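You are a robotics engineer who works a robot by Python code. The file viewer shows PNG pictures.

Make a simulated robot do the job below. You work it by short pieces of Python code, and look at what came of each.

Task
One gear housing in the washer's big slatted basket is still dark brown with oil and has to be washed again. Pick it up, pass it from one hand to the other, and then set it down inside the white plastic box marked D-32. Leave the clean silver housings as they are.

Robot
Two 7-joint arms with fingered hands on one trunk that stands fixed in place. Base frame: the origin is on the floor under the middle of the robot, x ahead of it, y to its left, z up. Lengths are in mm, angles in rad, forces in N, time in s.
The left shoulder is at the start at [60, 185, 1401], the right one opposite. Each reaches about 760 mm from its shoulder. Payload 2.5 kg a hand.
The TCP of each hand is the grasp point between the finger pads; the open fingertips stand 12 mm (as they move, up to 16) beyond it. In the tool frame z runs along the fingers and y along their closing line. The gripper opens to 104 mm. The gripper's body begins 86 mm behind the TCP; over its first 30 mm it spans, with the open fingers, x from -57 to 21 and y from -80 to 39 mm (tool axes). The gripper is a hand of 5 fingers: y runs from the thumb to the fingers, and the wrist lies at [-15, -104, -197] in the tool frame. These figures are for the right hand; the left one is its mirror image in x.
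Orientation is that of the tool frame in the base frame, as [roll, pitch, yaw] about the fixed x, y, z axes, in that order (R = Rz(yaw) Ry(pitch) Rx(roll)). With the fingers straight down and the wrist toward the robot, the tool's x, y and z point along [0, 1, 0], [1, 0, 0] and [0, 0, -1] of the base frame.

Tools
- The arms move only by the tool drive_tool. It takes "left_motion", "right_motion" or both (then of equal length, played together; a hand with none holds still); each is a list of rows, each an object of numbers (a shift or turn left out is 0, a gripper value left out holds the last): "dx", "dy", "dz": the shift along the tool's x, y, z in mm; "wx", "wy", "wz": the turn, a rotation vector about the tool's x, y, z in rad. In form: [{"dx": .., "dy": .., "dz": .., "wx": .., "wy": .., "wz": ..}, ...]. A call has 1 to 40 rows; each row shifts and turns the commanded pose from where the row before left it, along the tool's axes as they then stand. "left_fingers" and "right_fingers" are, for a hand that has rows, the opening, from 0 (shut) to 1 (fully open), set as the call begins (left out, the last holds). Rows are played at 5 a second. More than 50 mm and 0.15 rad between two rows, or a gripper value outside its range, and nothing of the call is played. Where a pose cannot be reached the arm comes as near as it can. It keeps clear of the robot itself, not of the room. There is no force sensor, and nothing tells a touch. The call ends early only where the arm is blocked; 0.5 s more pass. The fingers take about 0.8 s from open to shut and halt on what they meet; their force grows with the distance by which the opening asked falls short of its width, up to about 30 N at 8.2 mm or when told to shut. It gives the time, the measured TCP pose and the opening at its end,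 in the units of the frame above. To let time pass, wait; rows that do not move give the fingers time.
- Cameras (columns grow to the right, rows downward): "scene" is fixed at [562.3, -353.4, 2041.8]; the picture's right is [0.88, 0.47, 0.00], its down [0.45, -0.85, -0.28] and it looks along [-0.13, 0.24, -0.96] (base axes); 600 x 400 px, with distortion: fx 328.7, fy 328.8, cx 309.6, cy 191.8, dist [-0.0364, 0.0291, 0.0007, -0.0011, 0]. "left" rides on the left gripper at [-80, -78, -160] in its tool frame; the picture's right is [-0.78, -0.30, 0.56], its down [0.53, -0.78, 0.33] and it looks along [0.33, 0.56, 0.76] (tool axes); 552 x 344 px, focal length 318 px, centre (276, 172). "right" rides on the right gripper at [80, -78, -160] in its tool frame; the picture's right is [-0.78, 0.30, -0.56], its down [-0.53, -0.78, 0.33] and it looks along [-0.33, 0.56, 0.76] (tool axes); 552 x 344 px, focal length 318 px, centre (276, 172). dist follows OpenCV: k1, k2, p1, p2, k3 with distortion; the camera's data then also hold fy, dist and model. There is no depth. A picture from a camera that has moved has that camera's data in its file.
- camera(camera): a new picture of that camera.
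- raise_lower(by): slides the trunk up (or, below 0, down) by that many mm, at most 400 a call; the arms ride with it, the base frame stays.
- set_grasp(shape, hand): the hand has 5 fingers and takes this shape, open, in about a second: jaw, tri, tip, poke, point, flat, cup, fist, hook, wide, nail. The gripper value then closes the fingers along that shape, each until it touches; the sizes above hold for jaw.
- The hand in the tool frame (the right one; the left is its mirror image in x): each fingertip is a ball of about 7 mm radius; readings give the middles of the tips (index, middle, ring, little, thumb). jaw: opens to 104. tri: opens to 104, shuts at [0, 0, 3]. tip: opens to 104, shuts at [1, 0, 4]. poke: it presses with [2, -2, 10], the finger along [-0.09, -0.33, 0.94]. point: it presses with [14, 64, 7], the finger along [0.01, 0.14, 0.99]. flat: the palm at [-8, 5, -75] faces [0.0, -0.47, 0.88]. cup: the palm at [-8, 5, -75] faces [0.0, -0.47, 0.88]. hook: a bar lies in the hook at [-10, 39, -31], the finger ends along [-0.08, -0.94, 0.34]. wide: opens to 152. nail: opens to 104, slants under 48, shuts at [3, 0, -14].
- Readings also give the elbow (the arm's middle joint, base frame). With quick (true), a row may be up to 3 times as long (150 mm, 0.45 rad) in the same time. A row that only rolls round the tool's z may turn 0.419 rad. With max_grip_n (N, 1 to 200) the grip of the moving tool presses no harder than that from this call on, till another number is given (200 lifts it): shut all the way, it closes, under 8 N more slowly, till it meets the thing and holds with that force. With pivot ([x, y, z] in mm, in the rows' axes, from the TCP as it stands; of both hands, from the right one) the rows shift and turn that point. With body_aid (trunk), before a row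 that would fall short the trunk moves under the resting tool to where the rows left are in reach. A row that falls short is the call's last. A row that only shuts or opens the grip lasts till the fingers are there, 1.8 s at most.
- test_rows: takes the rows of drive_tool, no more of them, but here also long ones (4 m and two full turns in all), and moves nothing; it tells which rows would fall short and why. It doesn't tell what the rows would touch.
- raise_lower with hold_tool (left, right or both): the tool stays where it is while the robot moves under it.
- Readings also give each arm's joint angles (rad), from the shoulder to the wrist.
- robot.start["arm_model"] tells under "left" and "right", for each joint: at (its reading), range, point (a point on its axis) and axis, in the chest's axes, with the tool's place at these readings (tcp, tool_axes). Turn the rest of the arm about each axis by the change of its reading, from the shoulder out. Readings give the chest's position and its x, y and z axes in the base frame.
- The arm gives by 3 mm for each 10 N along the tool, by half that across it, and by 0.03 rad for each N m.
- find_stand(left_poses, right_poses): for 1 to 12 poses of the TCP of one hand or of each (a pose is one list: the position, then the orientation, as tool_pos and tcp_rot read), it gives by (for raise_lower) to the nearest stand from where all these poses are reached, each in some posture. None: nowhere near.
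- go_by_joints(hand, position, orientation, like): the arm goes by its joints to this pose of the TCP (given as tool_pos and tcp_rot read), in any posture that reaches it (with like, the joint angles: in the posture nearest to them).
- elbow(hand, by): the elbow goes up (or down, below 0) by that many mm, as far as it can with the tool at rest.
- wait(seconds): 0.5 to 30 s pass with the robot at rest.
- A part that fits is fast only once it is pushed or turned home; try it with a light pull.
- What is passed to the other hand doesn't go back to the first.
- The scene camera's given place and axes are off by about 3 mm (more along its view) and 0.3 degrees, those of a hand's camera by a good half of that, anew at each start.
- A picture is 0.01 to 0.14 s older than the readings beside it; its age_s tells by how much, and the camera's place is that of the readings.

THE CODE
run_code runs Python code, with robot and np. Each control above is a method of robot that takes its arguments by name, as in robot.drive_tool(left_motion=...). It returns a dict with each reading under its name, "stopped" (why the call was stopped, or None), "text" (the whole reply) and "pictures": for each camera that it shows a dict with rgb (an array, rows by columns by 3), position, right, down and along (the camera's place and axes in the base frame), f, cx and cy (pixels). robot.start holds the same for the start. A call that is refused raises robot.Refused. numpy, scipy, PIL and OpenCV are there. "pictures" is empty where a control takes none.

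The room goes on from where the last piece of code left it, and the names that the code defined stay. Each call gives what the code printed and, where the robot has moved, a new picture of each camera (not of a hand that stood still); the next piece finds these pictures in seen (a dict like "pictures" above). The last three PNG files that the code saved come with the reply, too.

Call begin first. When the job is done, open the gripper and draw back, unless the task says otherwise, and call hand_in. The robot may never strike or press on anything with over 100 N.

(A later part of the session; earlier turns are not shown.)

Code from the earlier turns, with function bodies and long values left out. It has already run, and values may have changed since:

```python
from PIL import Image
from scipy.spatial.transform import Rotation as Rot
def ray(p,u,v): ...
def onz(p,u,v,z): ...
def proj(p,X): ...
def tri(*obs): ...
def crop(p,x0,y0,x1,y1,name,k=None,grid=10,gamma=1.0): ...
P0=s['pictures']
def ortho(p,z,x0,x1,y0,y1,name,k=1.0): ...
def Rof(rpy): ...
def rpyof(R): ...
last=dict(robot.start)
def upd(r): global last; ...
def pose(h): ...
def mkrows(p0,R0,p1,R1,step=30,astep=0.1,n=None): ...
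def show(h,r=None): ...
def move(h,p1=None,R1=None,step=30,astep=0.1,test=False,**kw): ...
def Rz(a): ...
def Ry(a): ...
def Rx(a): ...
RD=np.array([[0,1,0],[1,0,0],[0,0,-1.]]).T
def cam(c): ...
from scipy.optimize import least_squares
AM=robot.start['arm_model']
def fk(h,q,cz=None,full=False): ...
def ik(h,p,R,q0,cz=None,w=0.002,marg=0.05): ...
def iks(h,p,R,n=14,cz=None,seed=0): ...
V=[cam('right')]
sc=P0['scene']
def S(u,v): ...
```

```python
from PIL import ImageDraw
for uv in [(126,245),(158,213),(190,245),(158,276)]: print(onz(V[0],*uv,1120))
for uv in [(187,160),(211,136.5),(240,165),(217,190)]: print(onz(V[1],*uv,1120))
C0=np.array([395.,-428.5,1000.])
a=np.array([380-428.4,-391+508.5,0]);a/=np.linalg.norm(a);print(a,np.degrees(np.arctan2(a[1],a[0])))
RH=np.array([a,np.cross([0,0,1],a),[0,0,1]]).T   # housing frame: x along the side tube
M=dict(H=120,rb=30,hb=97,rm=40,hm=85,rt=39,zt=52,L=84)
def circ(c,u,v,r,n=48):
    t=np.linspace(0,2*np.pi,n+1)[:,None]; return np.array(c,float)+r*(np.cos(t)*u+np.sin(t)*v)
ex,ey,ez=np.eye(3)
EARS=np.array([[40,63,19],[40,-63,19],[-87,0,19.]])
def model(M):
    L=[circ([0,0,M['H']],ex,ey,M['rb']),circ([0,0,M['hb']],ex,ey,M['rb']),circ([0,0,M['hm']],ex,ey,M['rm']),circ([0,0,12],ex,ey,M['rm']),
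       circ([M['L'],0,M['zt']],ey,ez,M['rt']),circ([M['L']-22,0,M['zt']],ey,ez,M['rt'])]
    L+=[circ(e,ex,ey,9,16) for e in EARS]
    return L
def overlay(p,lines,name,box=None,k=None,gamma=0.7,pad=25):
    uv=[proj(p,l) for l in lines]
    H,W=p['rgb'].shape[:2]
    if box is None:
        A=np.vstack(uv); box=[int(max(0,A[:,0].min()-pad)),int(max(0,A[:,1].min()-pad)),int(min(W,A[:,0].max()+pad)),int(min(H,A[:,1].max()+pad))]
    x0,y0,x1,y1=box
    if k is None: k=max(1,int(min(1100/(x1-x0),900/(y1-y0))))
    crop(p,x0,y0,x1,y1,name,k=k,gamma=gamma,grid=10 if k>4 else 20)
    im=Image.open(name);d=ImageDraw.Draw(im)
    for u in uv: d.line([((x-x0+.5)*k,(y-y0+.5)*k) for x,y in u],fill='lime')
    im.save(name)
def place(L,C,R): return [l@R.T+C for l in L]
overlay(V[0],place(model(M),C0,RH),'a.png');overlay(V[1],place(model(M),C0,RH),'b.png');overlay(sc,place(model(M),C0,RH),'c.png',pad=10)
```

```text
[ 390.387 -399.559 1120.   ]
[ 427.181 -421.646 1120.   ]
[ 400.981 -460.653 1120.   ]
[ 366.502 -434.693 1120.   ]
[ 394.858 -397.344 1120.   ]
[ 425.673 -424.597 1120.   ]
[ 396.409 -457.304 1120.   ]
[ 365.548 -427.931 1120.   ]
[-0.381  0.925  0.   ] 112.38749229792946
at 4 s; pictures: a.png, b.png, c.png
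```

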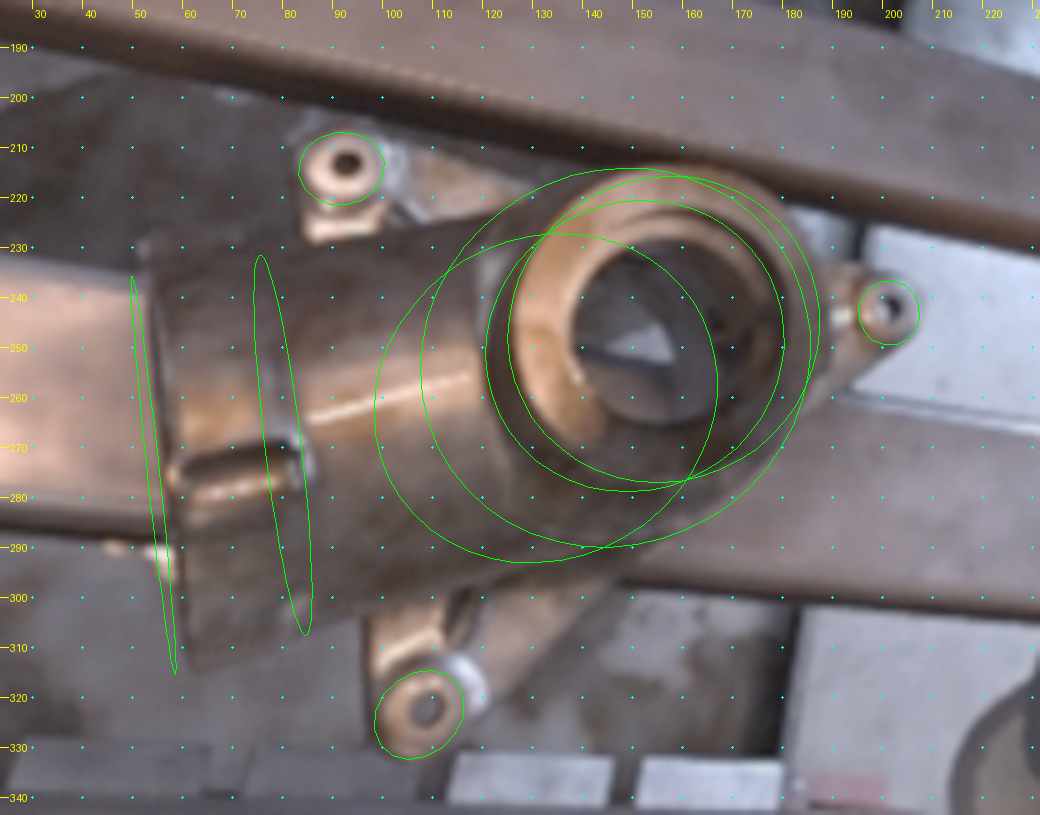

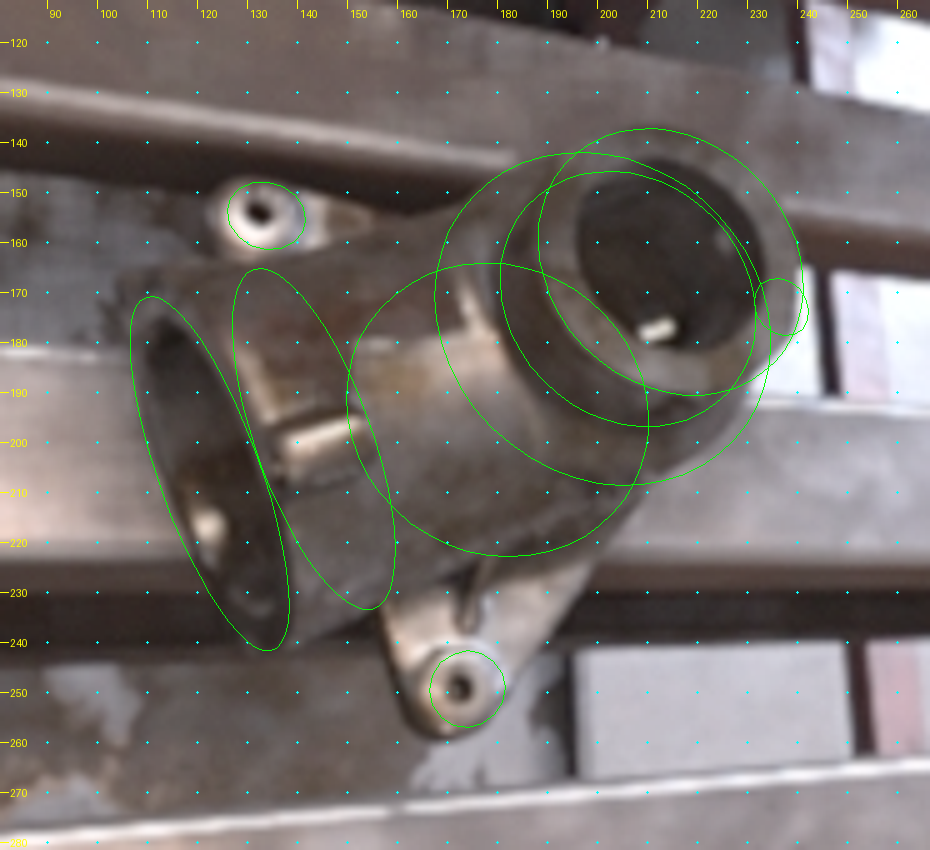

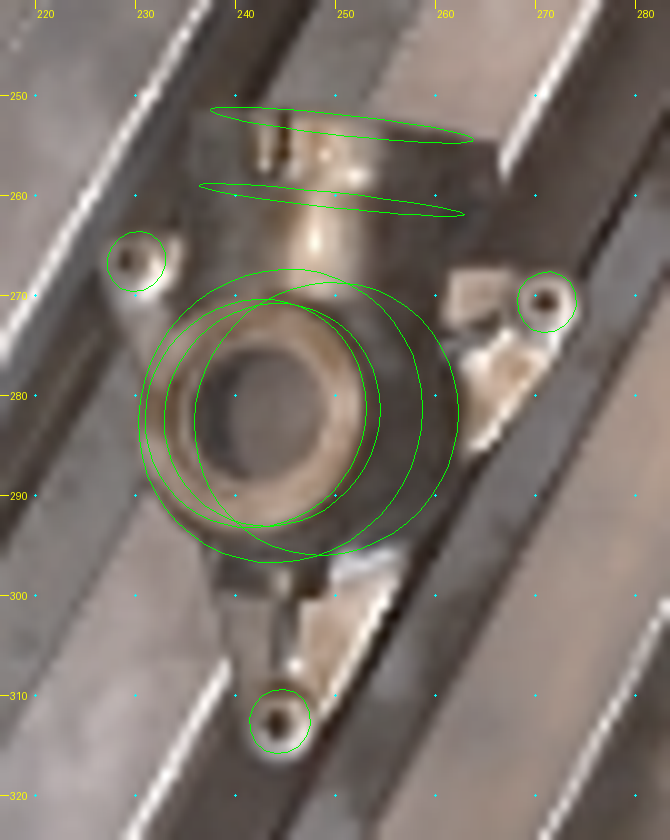

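```python
def Rgr(th):  # right tool in housing frame
    z=np.array([-np.sin(th),0,-np.cos(th)]);x=np.array([-np.cos(th),0,np.sin(th)]);return np.array([x,np.cross(z,x),z]).T
th=np.radians(45)
gR=np.array([45,0,52.])
Pg=C0+RH@gR;Rg=RH@Rgr(th)
print(Pg,rpyof(Rg))
def pr(L,n=6):
    for o in L[:n]: print('  ',round(o[0],2),o[1],o[2].round(),o[3].round())
print('pick');pr(iks('right',Pg,Rg,n=20),10)
Ch=np.array([470,-60,1150.]);Rh=Rz(np.radians(-110))
print('hand over R');pr(iks('right',Ch+Rh@gR,Rh@Rgr(th),n=20),10)
def Rgl(tilt,yaw): # left tool in housing frame; index side (-x) toward +a
    R=np.array([[-1,0,0],[0,1,0],[0,0,-1.]]).T
    return Ry(-tilt)@Rz(-yaw)@R
gL=np.array([0,0,108.])
RL=Rh@Rgl(0.25,0.35);print(RL)
print('hand over L');pr(iks('left',Ch+Rh@gL,RL,n=20),10)
```

```text
[ 377.861 -386.892 1052.   ] [-3.142 -0.785 -1.18 ]
pick
   0.15 [ 0.361 -0.252  0.391  1.479 -1.345 -1.715  2.511] [ 171. -124. 1159.] [ 417. -208. 1181.]
   0.05 [ 0.413 -0.351  0.532  1.479 -1.469 -1.602  2.492] [ 180. -101. 1171.] [ 417. -208. 1181.]
   0.05 [ 0.3   -0.008  0.096  1.479 -1.04  -1.957  2.61 ] [ 160. -184. 1147.] [ 417. -208. 1181.]
   0.05 [ 0.413 -0.351  0.532  1.479  1.673  1.602 -0.649] [ 180. -101. 1171.] [ 417. -208. 1181.]
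   0.05 [ 0.3   -0.008  0.096  1.479 -1.04  -1.957  2.61 ] [ 160. -184. 1147.] [ 417. -208. 1181.]
   0.05 [ 0.413 -0.351  0.532  1.479  1.673  1.602 -0.649] [ 180. -101. 1171.] [ 417. -208. 1181.]
   0.05 [ 0.3   -0.008  0.096  1.479 -1.04  -1.957  2.61 ] [ 160. -184. 1147.] [ 417. -208. 1181.]
   0.05 [ 1.208  0.761 -1.856  1.478  1.04  -1.957 -2.406] [ 254. -357. 1320.] [ 417. -208. 1181.]
   0.05 [ 0.413 -0.351  0.532  1.479  1.673  1.602 -0.649] [ 180. -101. 1171.] [ 417. -208. 1181.]
   0.05 [ 0.3   -0.008  0.096  1.479 -1.04  -1.957  2.61 ] [ 160. -184. 1147.] [ 417. -208. 1181.]
hand over R
   0.22 [ 1.138  1.197 -1.393  2.293  0.516 -0.831  2.058] [ 169. -429. 1353.] [ 305. -208. 1331.]
   0.22 [ 0.789  1.143 -0.999  2.293  0.564 -0.908  1.889] [ 159. -423. 1317.] [ 305. -208. 1331.]
   0.22 [ 0.457  0.984 -0.595  2.293  0.601 -1.037  1.654] [ 146. -403. 1264.] [ 305. -208. 1331.]
   0.22 [ 0.46   0.986 -0.6    2.293  0.601 -1.035  1.657] [ 146. -403. 1265.] [ 305. -208. 1331.]
   0.22 [ 0.299  0.791 -0.365  2.293  0.603 -1.164  1.448] [ 136. -371. 1219.] [ 305. -208. 1331.]
   0.22 [ 0.216  0.566 -0.196  2.294  0.575 -1.299  1.235] [ 129. -326. 1179.] [ 305. -208. 1331.]
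   0.22 [ 0.196  0.458 -0.132  2.294  0.553 -1.36   1.137] [ 128. -301. 1164.] [ 305. -208. 1331.]
   0.22 [ 0.228  0.61  -0.225  2.294  0.583 -1.274  1.276] [ 130. -336. 1186.] [ 305. -208. 1331.]
   0.22 [ 0.196 -0.057  0.13   2.294  0.373 -1.602  0.66 ] [ 133. -172. 1139.] [ 305. -208. 1331.]
   0.22 [ 0.753  1.133 -0.957  2.294 -2.573  0.919 -1.273] [ 158. -422. 1313.] [ 305. -208. 1331.]
[[ 0.634  0.769 -0.085]
 [ 0.738 -0.633 -0.232]
 [-0.232  0.085 -0.969]]
hand over L
   0.8 [ 1.334  0.437 -1.13   1.714  1.221 -1.186  0.58 ] [ 308.  284. 1349.] [ 416.   63. 1437.]
   0.75 [ 1.259  0.4   -1.029  1.714  1.164 -1.262  0.548] [ 307.  275. 1331.] [ 416.   63. 1437.]
   0.7 [ 1.218  0.376 -0.973  1.714  1.131 -1.304  0.528] [ 306.  269. 1321.] [ 416.   63. 1437.]
   0.59 [ 1.119  0.302 -0.832  1.714  1.041 -1.413  0.469] [ 303.  252. 1297.] [ 416.   63. 1437.]
   0.53 [ 1.688  0.506 -1.586  1.714 -1.687  0.862 -2.471] [ 305.  299. 1428.] [ 416.   63. 1437.]
   0.52 [ 1.06   0.246 -0.744  1.714  0.977 -1.483  0.425] [ 299.  238. 1283.] [ 416.   63. 1437.]
   0.49 [ 1.47   0.482 -1.308  1.714 -1.828  1.059 -2.517] [ 308.  294. 1380.] [ 416.   63. 1437.]
   0.48 [ 1.454  0.478 -1.286  1.714 -1.839  1.074 -2.521] [ 308.  293. 1376.] [ 416.   63. 1437.]
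   0.42 [ 0.982  0.152 -0.619  1.713  0.875 -1.584  0.349] [ 293.  215. 1264.] [ 416.   63. 1437.]
   0.33 [ 1.123  0.306 -0.838  1.714 -2.097  1.409 -2.669] [ 303.  253. 1298.] [ 416.   63. 1437.]
at 4 s; pictures: none, as the robot has not moved
```

```python
def best(h,p,R,cz=None,seeds=None):
    rg=np.array(AM[h]['range']);lo,hi=rg[:,0],rg[:,1]
    out=[]
    for q0 in seeds:
        def f(q):
            P,RR=fk(h,q,cz); m=np.minimum(q-lo,hi-q)
            return np.r_[(P-p)/200,Rot.from_matrix(R.T@RR).as_rotvec(),0.02*np.maximum(0,0.7-m)**2]
        r=least_squares(f,np.clip(q0,lo+.01,hi-.01),bounds=(lo,hi),max_nfev=40)
        if np.linalg.norm(r.fun[:6])<0.004:
            q=r.x;pts=fk(h,q,cz,True)[2];out.append((np.minimum(q-lo,hi-q).min(),q,pts[3],pts[5]))
    out.sort(key=lambda a:-a[0]);return out
seeds=[np.array([1.2,0.76,-1.85,1.48,-2.1,1.9,0.7]),np.array([1.2,0.76,-1.85,1.48,1.0,-1.9,-2.4]),np.array([0.36,-0.2,0.39,1.48,1.7,1.6,-0.6]),np.array([1.3,0.62,-0.89,1.88,-2.2,1.8,-2.2])]
for cz in (1400,1520):
  for t in (20,35,50):
    for ph in (0,-12):
        R=RH@Rx(np.radians(ph))@Rgr(np.radians(t))
        print(cz,t,ph);pr(best('right',Pg,R,cz,seeds),3)
```

```text
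1400 20 0
   0.34 [ 1.526  0.834 -2.15   1.429 -1.662  1.668  0.353] [ 254. -373. 1380.] [ 443. -272. 1232.]
   0.34 [ 1.526  0.834 -2.15   1.429 -1.662  1.668  0.353] [ 254. -373. 1380.] [ 443. -272. 1232.]
   0.21 [ 1.533  0.83  -2.164  1.429  1.488 -1.661 -2.787] [ 255. -372. 1382.] [ 443. -272. 1232.]
1400 20 -12
   0.45 [ 1.516  1.024 -2.055  1.642 -1.801  1.56   0.447] [ 216. -406. 1382.] [ 407. -287. 1250.]
   0.38 [ 1.402  1.049 -1.896  1.642 -1.86   1.623  0.431] [ 209. -409. 1368.] [ 407. -287. 1250.]
   0.31 [ 1.54   1.016 -2.09   1.642  1.354 -1.545 -2.691] [ 217. -405. 1385.] [ 407. -287. 1250.]
1400 35 0
   0.29 [ 1.487  0.746 -2.202  1.488  1.35  -1.716 -2.494] [ 268. -356. 1371.] [ 427. -231. 1205.]
   0.29 [ 1.486  0.746 -2.2    1.488 -1.792  1.717  0.647] [ 268. -356. 1371.] [ 427. -231. 1205.]
   0.29 [ 1.486  0.746 -2.2    1.488 -1.792  1.717  0.647] [ 268. -356. 1371.] [ 427. -231. 1205.]
1400 35 -12
   0.37 [ 1.482  0.913 -2.12   1.685  1.202 -1.632 -2.37 ] [ 238. -388. 1374.] [ 395. -244. 1223.]
   0.37 [ 1.482  0.913 -2.12   1.685 -1.939  1.633  0.772] [ 238. -388. 1374.] [ 395. -244. 1223.]
   0.37 [ 1.482  0.913 -2.12   1.685 -1.939  1.633  0.772] [ 238. -388. 1374.] [ 395. -244. 1223.]
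1400 50 0
   0.23 [ 0.302 -0.172  0.255  1.456  1.858  1.773 -0.508] [ 159. -143. 1151.] [ 413. -198. 1167.]
   0.22 [ 1.419  0.622 -2.266  1.455  1.266 -1.788 -2.24 ] [ 285. -329. 1353.] [ 413. -199. 1167.]
   0.22 [ 1.419  0.622 -2.266  1.455 -1.875  1.788  0.902] [ 285. -329. 1353.] [ 413. -198. 1167.]
1400 50 -12
   0.29 [ 1.431  0.759 -2.202  1.633  1.134 -1.721 -2.087] [ 264. -359. 1359.] [ 389. -209. 1187.]
   0.29 [ 1.431  0.759 -2.202  1.633 -2.007  1.721  1.054] [ 264. -359. 1360.] [ 389. -208. 1187.]
   0.29 [ 1.431  0.759 -2.202  1.633 -2.007  1.721  1.054] [ 264. -359. 1360.] [ 389. -208. 1187.]
1520 20 0
   0.52 [ 1.12   0.627 -1.994  0.98  -1.776  1.483  0.255] [ 264. -328. 1413.] [ 443. -272. 1232.]
   0.45 [ 1.037  0.65  -1.81   0.98  -1.909  1.553  0.236] [ 254. -332. 1401.] [ 443. -272. 1232.]
   0.33 [ 0.512 -0.067  0.544  0.981  2.154  1.671 -0.66 ] [ 208. -177. 1293.] [ 443. -272. 1232.]
1520 20 -12
   0.66 [ 1.1    0.83  -1.896  1.27  -1.93   1.349  0.409] [ 233. -371. 1425.] [ 407. -287. 1250.]
   0.56 [ 0.939  0.851 -1.623  1.27  -2.072  1.452  0.361] [ 216. -374. 1405.] [ 407. -287. 1250.]
   0.34 [ 0.356 -0.066  0.504  1.271  2.386  1.641 -0.714] [ 172. -176. 1273.] [ 407. -287. 1250.]
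1520 35 0
   0.47 [ 1.073  0.541 -2.038  0.995 -1.936  1.541  0.547] [ 268. -308. 1397.] [ 427. -231. 1205.]
   0.46 [ 1.068  0.543 -2.025  0.995 -1.946  1.546  0.545] [ 267. -309. 1396.] [ 427. -231. 1205.]
   0.41 [ 1.085  0.535 -2.065  0.994  1.226 -1.53  -2.591] [ 270. -307. 1399.] [ 427. -231. 1205.]
1520 35 -12
   0.57 [ 1.075  0.719 -1.97   1.267  1.057 -1.435 -2.407] [ 247. -348. 1411.] [ 395. -244. 1223.]
   0.57 [ 1.071  0.72  -1.963  1.267 -2.088  1.438  0.732] [ 246. -349. 1410.] [ 395. -244. 1223.]
   0.53 [ 1.015  0.735 -1.864  1.267 -2.146  1.477  0.708] [ 239. -351. 1403.] [ 395. -244. 1223.]
1520 50 0
   0.39 [ 0.986  0.4   -2.083  0.857  1.088 -1.614 -2.388] [ 269. -274. 1371.] [ 413. -199. 1167.]
   0.39 [ 0.986  0.401 -2.083  0.858 -2.054  1.614  0.754] [ 269. -274. 1371.] [ 413. -198. 1167.]
   0.38 [ 0.975  0.407 -2.051  0.858 -2.081  1.626  0.748] [ 267. -275. 1369.] [ 413. -198. 1167.]
1520 50 -12
   0.47 [ 1.016  0.561 -2.035  1.136  0.972 -1.538 -2.165] [ 259. -313. 1387.] [ 389. -208. 1187.]
   0.47 [ 1.016  0.561 -2.035  1.136 -2.17   1.538  0.977] [ 259. -313. 1387.] [ 389. -208. 1187.]
   0.45 [ 0.995  0.569 -1.991  1.136 -2.201  1.555  0.965] [ 255. -315. 1384.] [ 389. -209. 1187.]
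at 4 s; pictures: none, as the robot has not moved
```

```python
th=np.radians(40);ph=np.radians(-8)
Rg=RH@Rx(ph)@Rgr(th)
Ppre=Pg-140*Rg[:,2]+np.array([0,0,30])
print(Ppre)
def path_rows(h,wps,step=30,astep=0.1):
    p0,R0=pose(h);rows=[]
    for p,R in wps:
        p=np.array(p,float);rows+=mkrows(p0,R0,p,R,step,astep);p0,R0=p,R
    return rows
def test(h,wps,**k):
    rows=path_rows(h,wps,**k);r=robot.test_rows(**{h+'_motion':rows[:40]});print(len(rows),r['text']);return r
def go(h,wps,step=30,astep=0.1,**kw):
    rows=path_rows(h,wps,step,astep)
    for i in range(0,len(rows),40):
        r=upd(robot.drive_tool(**{h+'_motion':rows[i:i+40]},**kw))
        if r['stopped']: print(r['text']); break
    show(h);return r
W=[([400,-340,1250],Rz(-1.2)@RD),(Ppre,Rg)]
r=test('right',W);print(r.keys())
```

```text
[ 329.786 -309.369 1188.203]
25 every row is in reach
right fingertips at the last pose, as now bent (base frame): [[277.0, -338.0, 1183.0], [273.0, -326.0, 1171.0], [268.0, -311.0, 1163.0], [260.0, -289.0, 1169.0], [383.0, -288.0, 1195.0]]
dict_keys(['stopped', 'text', 'every row is in reach', 'right fingertips at the last pose, as now bent (base frame)', 'pictures'])
at 4 s; pictures: scene
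```

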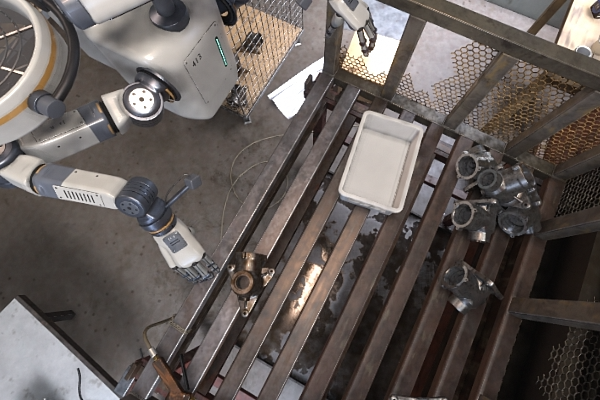

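```python
go('right',W[:1]);V.append(cam('right'))
go('right',W[1:]);V.append(cam('right'))
overlay(V[2],place(model(M),C0,RH),'a.png');overlay(V[3],place(model(M),C0,RH),'b.png')
```

```text
right pos [398.8, -339.5, 1249.5] rot [-3.137, 0.009, 0.368] w 103.5 q [1.525, 1.225, -1.337, 2.098, -2.101, 2.018, -1.258] elb [169.5, -432.7, 1401.6] stopped None t 6.0
right pos [330.1, -309.8, 1188.2] rot [-2.952, -0.693, -1.305] w 103.5 q [1.874, 0.787, -2.183, 2.084, -1.536, 1.932, 1.129] elb [255.7, -362.7, 1457.6] stopped None t 10.0
at 10 s; pictures: scene, right, a.png, b.png
```

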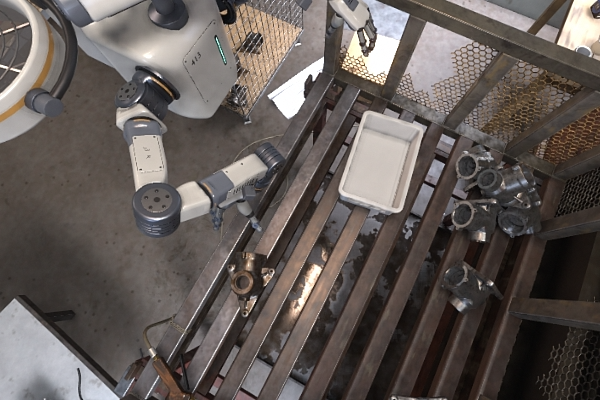

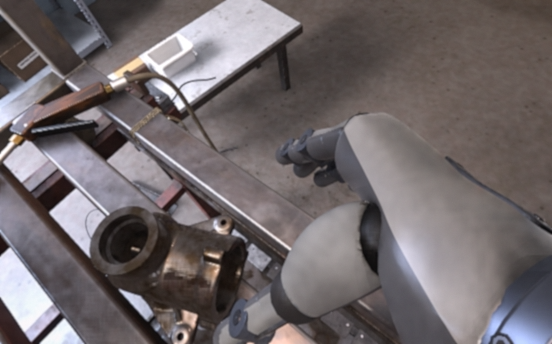

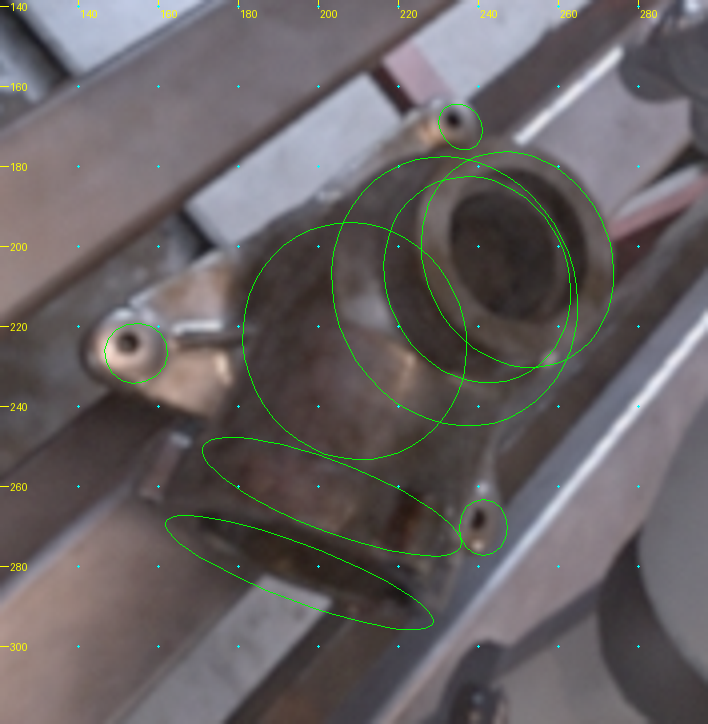

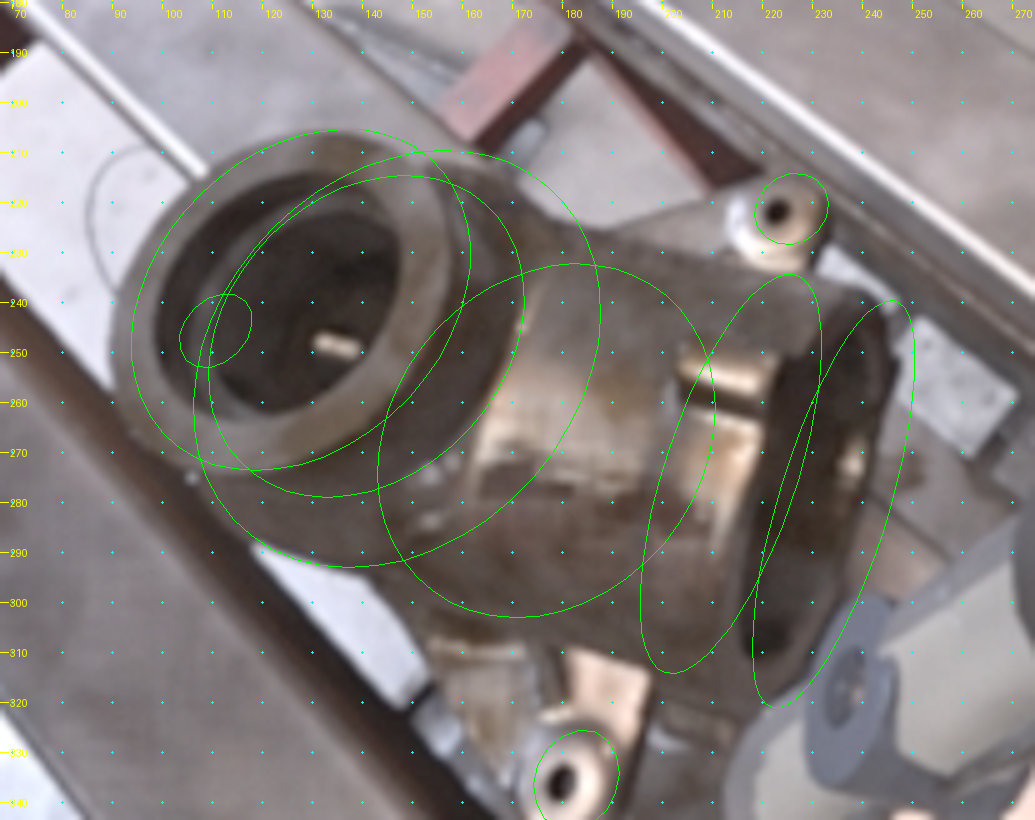

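```python
eN=tri((V[0],109,322.5),(V[1],172.5,248.5),(V[2],240,268.5),(V[3],223,222));print(eN)
eF=tri((V[0],93,213),(V[1],132.5,153.5),(V[2],152,224.3),(V[3],179.7,336));print(eF)
eR=tri((V[0],201.5,242),(V[2],233.8,168.5),S(402,750));print(eR)
tp=tri((V[0],158,245),(V[1],214,163),(V[2],249.5,202.5),(V[3],124,240));print(tp)
def loc(X): return RH.T@(X-C0)
for e in (eN,eF,eR,tp): print(loc(e[0]))
print('lug',loc(tri((V[0],58,277),(V[1],136,204),(V[3],221,257))[0]),loc(tri((V[0],85,272),(V[1],154,198),(V[3],203,254))[0]))
crop(V[3],80,195,260,344,'a.png',gamma=0.55)
crop(V[2],130,150,290,310,'b.png',gamma=0.55)
```

```text
(array([ 323.284, -416.915, 1016.148]), [0.9, 2.3, 0.4, 2.1])
(array([ 441.274, -368.471, 1015.427]), [0.7, 1.9, 1.0, 2.3])
(array([ 429.706, -509.355, 1018.062]), [0.2, 2.2, 2.3])
(array([ 396.493, -428.323, 1119.019]), [1.0, 1.5, 0.6, 2.4])
[38.026 61.898 16.148]
[ 37.88  -65.65   15.427]
[-87.979  -1.295  18.062]
[ -0.404  -1.448 119.019]
lug [ 82.085   8.515 101.622] [61.448  8.088 92.677]
at 10 s; pictures: a.png, b.png
```

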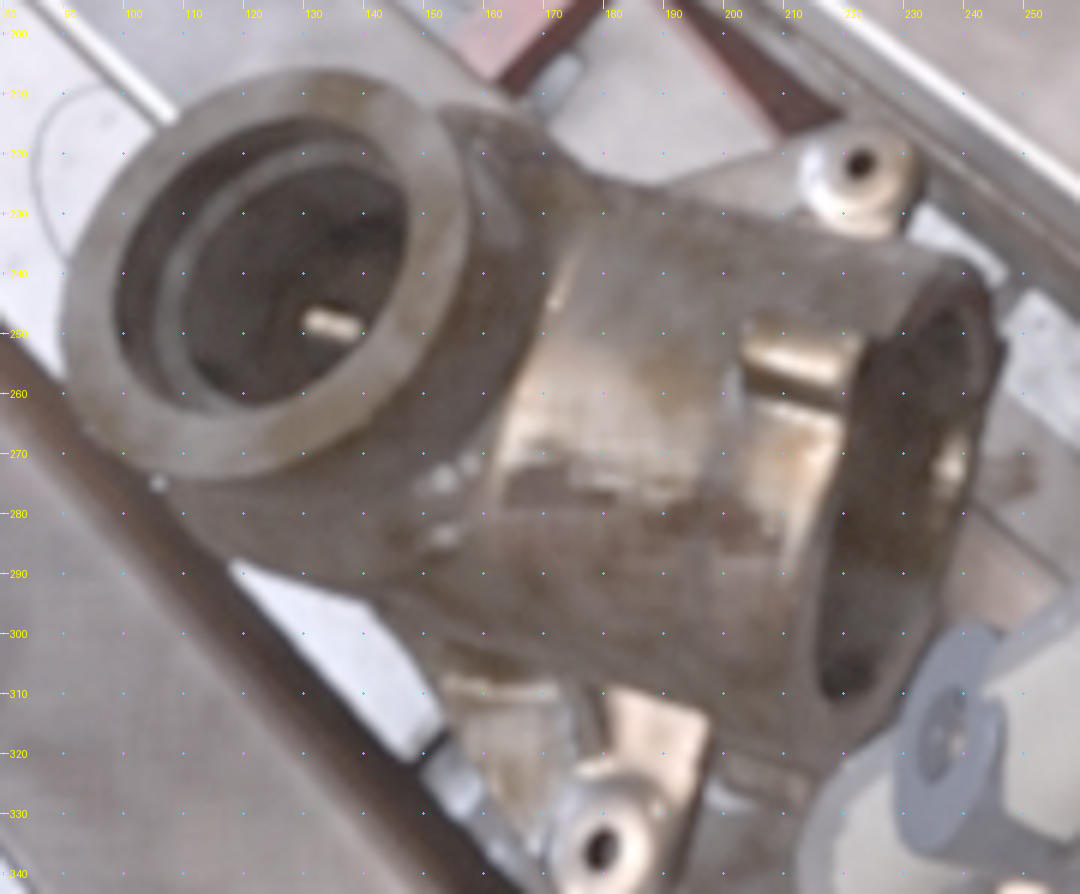

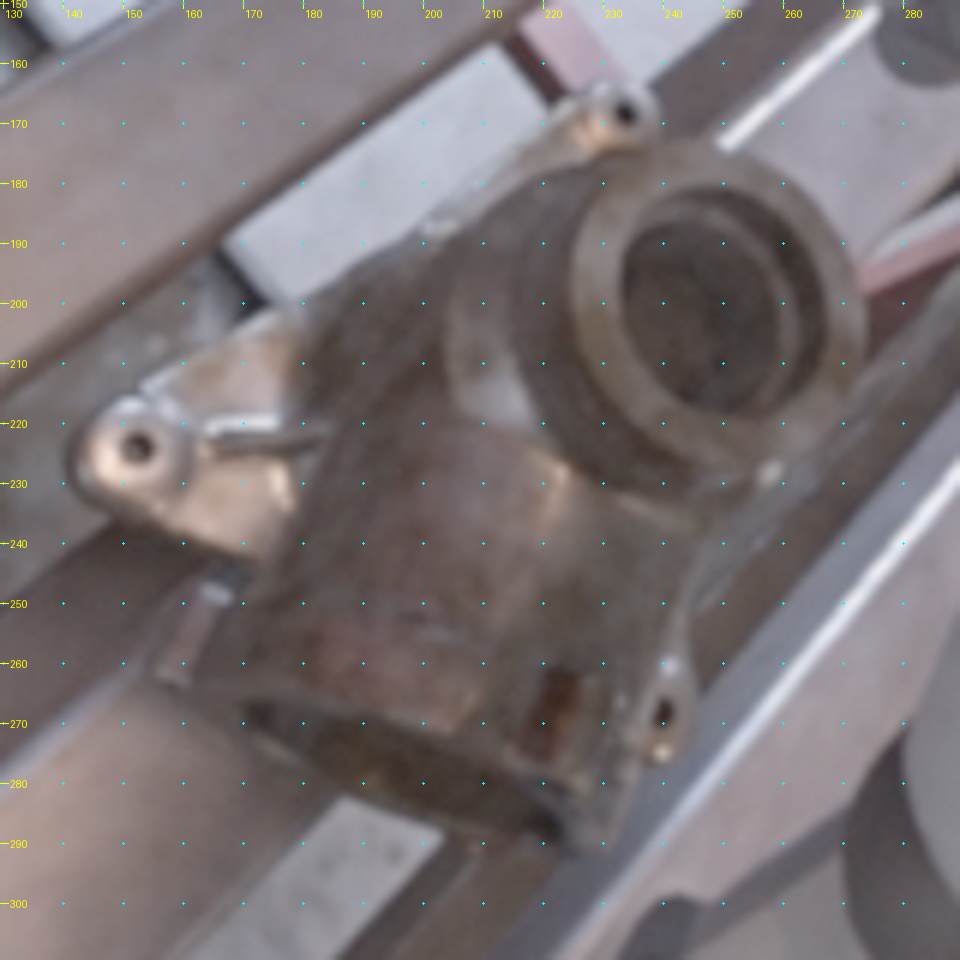

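```python
C0=C0+RH@np.array([-1,-1.6,0]);print(C0)
EARS=np.array([[39,63.7,16.5],[39,-63.7,16.5],[-87,0,16.5]])
M.update(H=119,hb=95,rt=39.5,L=83,zt=53)
gR=np.array([46,0,51.]);Pg=C0+RH@gR
test('right',[(Pg-110*Rg[:,2],Rg),(Pg,Rg)])
go('right',[(Pg-110*Rg[:,2],Rg),(Pg-60*Rg[:,2],Rg)],step=15)
V.append(cam('right'))
overlay(V[-1],place(model(M),C0,RH),'a.png')
```

```text
[ 396.86  -428.815 1000.   ]
6 every row is in reach
right fingertips at the last pose, as now bent (base frame): [[329.0, -415.0, 1045.0], [324.0, -403.0, 1033.0], [319.0, -388.0, 1025.0], [311.0, -366.0, 1031.0], [434.0, -365.0, 1058.0]]
right pos [358.2, -354.0, 1095.6] rot [-2.961, -0.692, -1.288] w 103.5 q [1.655, 0.771, -2.285, 1.817, -1.777, 1.73, 0.972] elb [264.4, -364.0, 1408.4] stopped None t 12.0
at 12 s; pictures: scene, right, a.png
```

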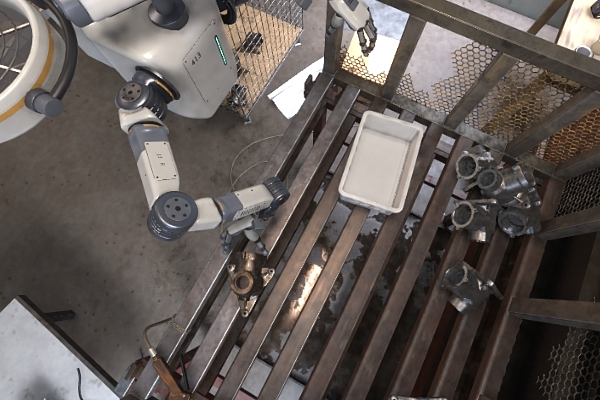

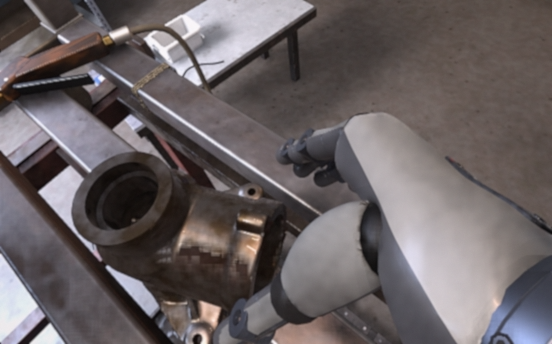

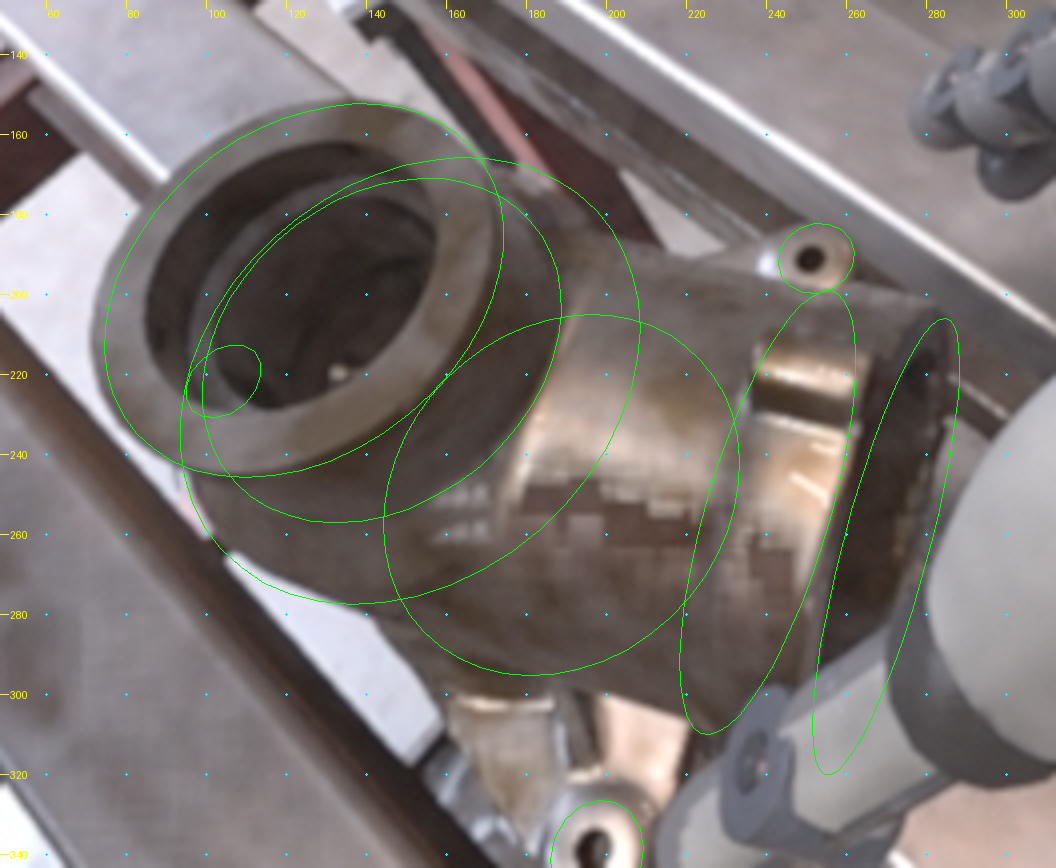

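```python
M.update(zt=54.5);gR=np.array([46,0,52.5]);Pg=C0+RH@gR
go('right',[(Pg-20*Rg[:,2],Rg)],step=8)
V.append(cam('right'))
overlay(V[-1],place(model(M),C0,RH),'a.png',box=[40,80,400,344])
```

```text
right pos [372.3, -374.4, 1068.5] rot [-2.962, -0.693, -1.299] w 103.5 q [1.564, 0.775, -2.264, 1.676, -1.84, 1.674, 0.888] elb [263.6, -360.3, 1392.6] stopped None t 13.5
at 13 s; pictures: scene, right, a.png
```

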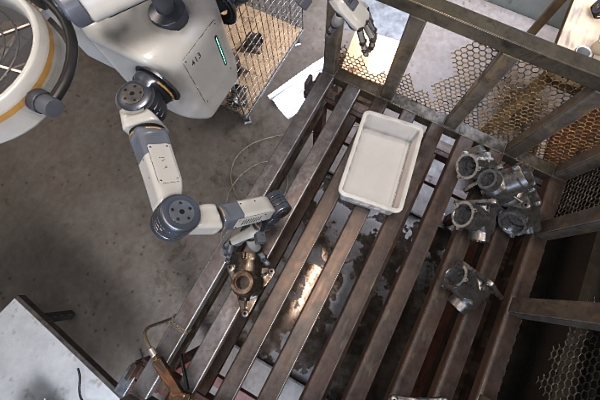

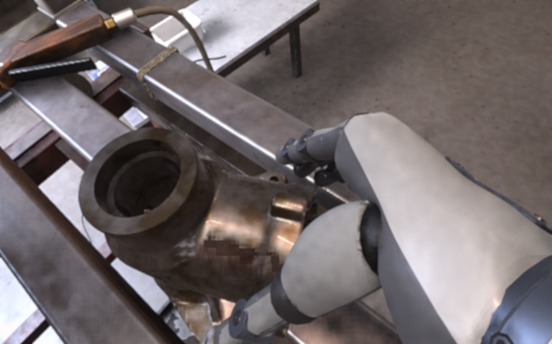

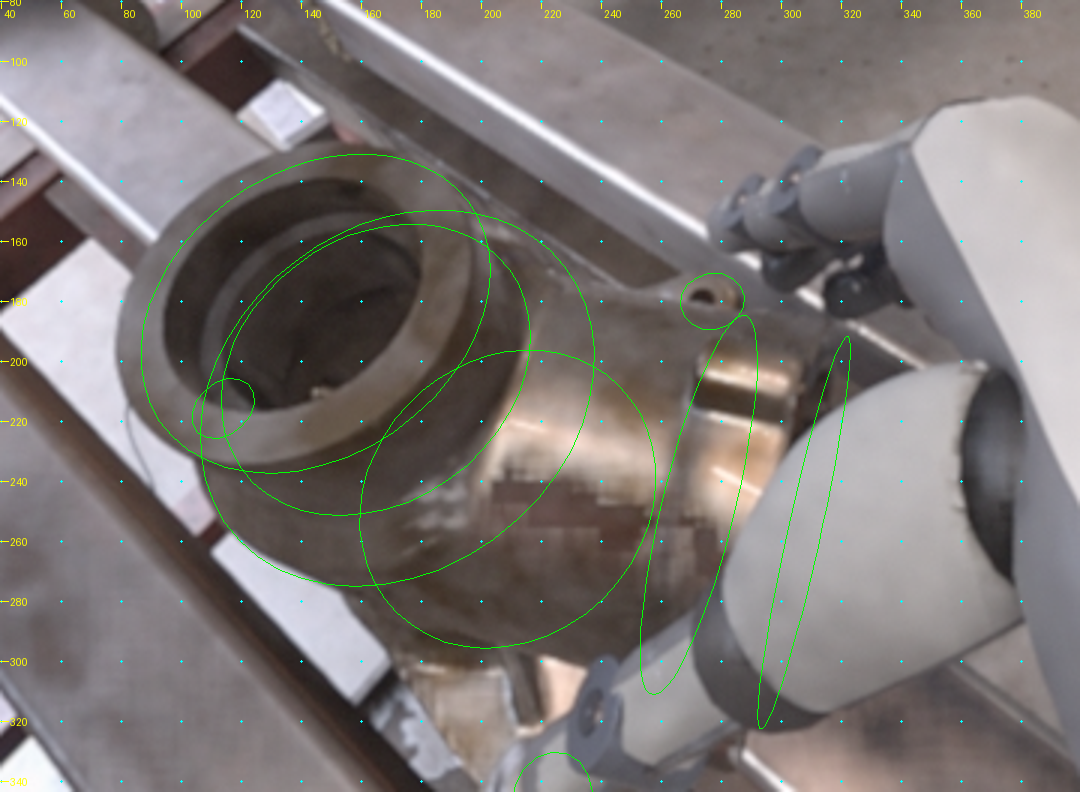

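```python
sA=cam('scene')
go('right',[(Pg+np.array([0,0,1.]),Rg)],step=5)
V.append(cam('right'));sB=cam('scene')
overlay(V[-1],place(model(M),C0,RH),'a.png',box=[40,80,400,344])
Image.fromarray(np.hstack([p['rgb'][225:325,210:290] for p in (sc,sA,sB)])).resize((1680,700),Image.BICUBIC).save('b.png')
```

```text
right pos [379.8, -385.9, 1053.2] rot [-2.964, -0.685, -1.288] w 103.5 q [1.525, 0.766, -2.272, 1.595, -1.861, 1.621, 0.833] elb [264.5, -360.6, 1383.9] stopped None t 14.9
at 15 s; pictures: scene, right, a.png, b.png
```

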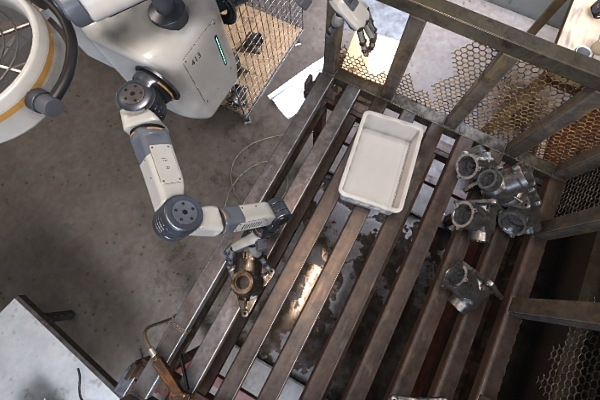

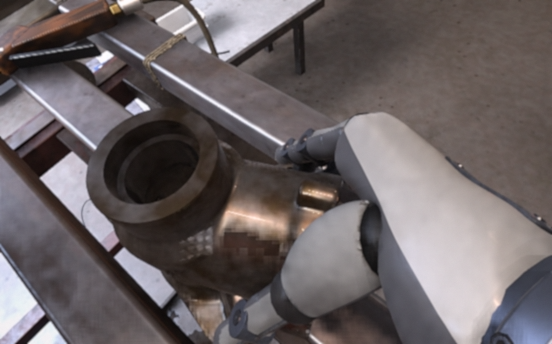

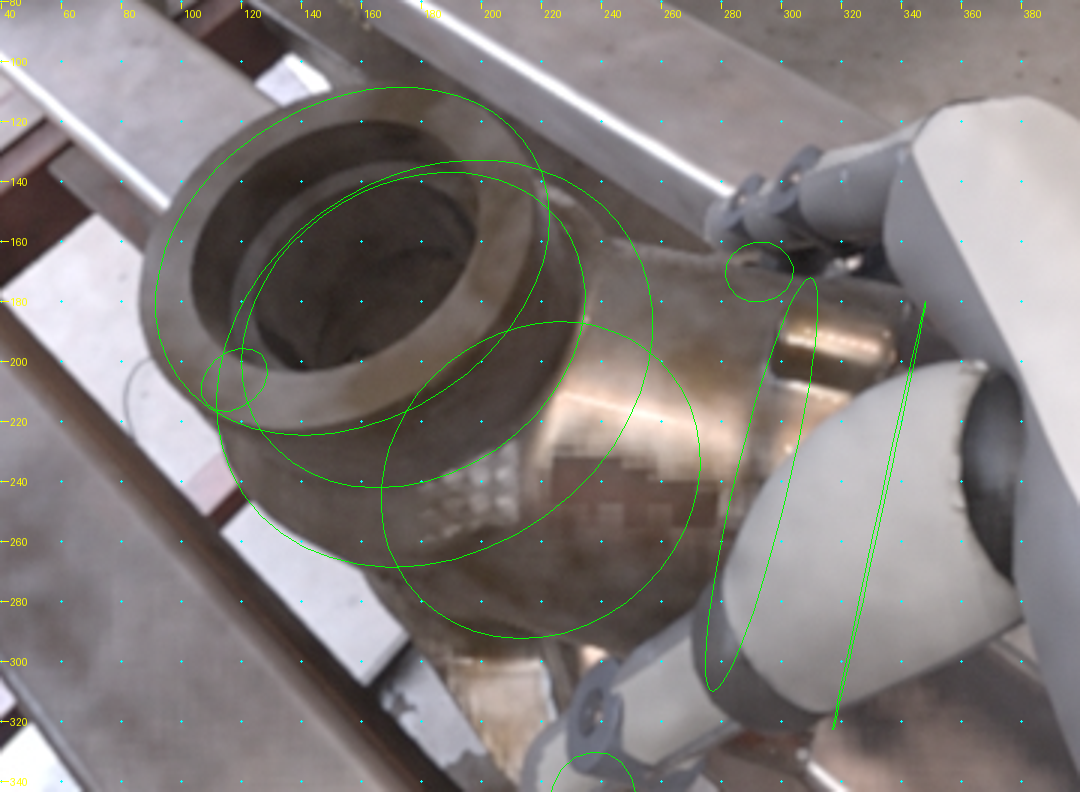

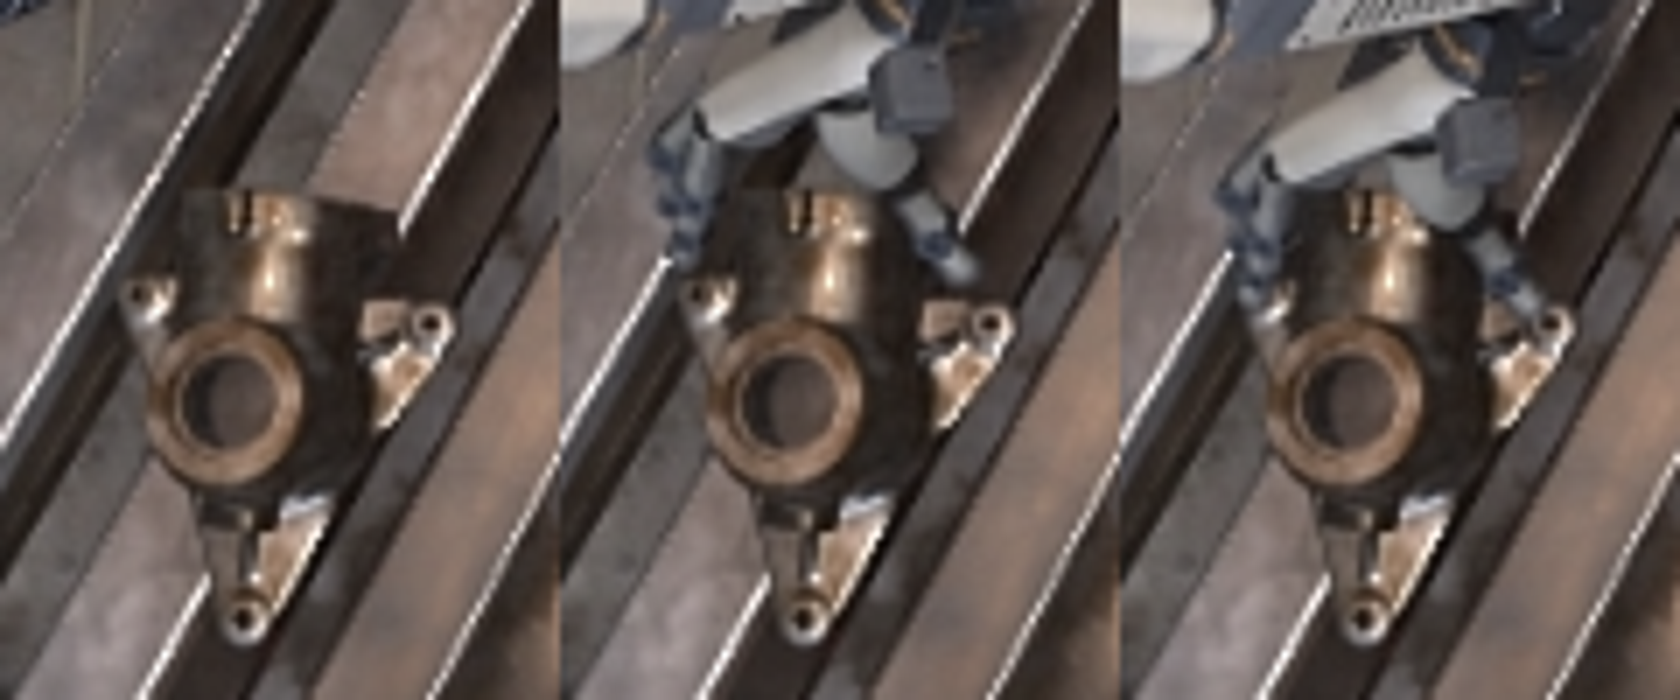

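```python
def grip(h,v,n=1,**kw):
    r=upd(robot.drive_tool(**{h+'_motion':[dict(dx=0)]*n,h+'_fingers':v},**kw));show(h);print(last[h+'_fingertips']);return r
grip('right',0.82);sA=cam('scene');vA=cam('right')
grip('right',0.0);sB=cam('scene');vB=cam('right')
Image.fromarray(np.hstack([p['rgb'][225:325,210:290] for p in (sc,sA,sB)])).resize((1680,700),Image.BICUBIC).save('b.png')
overlay(vB,place(model(M),C0,RH),'a.png',box=[40,80,400,344])
```

```text
right pos [381.0, -386.7, 1054.0] rot [-2.963, -0.684, -1.288] w 84.5 q [1.525, 0.766, -2.271, 1.595, -1.861, 1.621, 0.833] elb [264.5, -360.6, 1383.9] stopped None t 16.0
[[5.9, 48.4, 4.0], [-11.1, 48.0, 4.6], [-26.6, 48.3, 0.4], [-42.1, 50.7, -14.8], [0.1, -47.5, 4.0]]
right pos [380.7, -386.7, 1054.0] rot [-2.962, -0.684, -1.284] w 74.1 q [1.527, 0.766, -2.272, 1.599, -1.864, 1.621, 0.834] elb [264.5, -360.6, 1383.9] stopped None t 17.1
[[6.4, 44.7, 4.4], [-10.7, 45.3, 3.7], [-27.9, 41.3, -0.3], [-43.2, 40.6, -11.8], [0.0, -45.1, 2.7]]
at 17 s; pictures: scene, right, b.png, a.png
```

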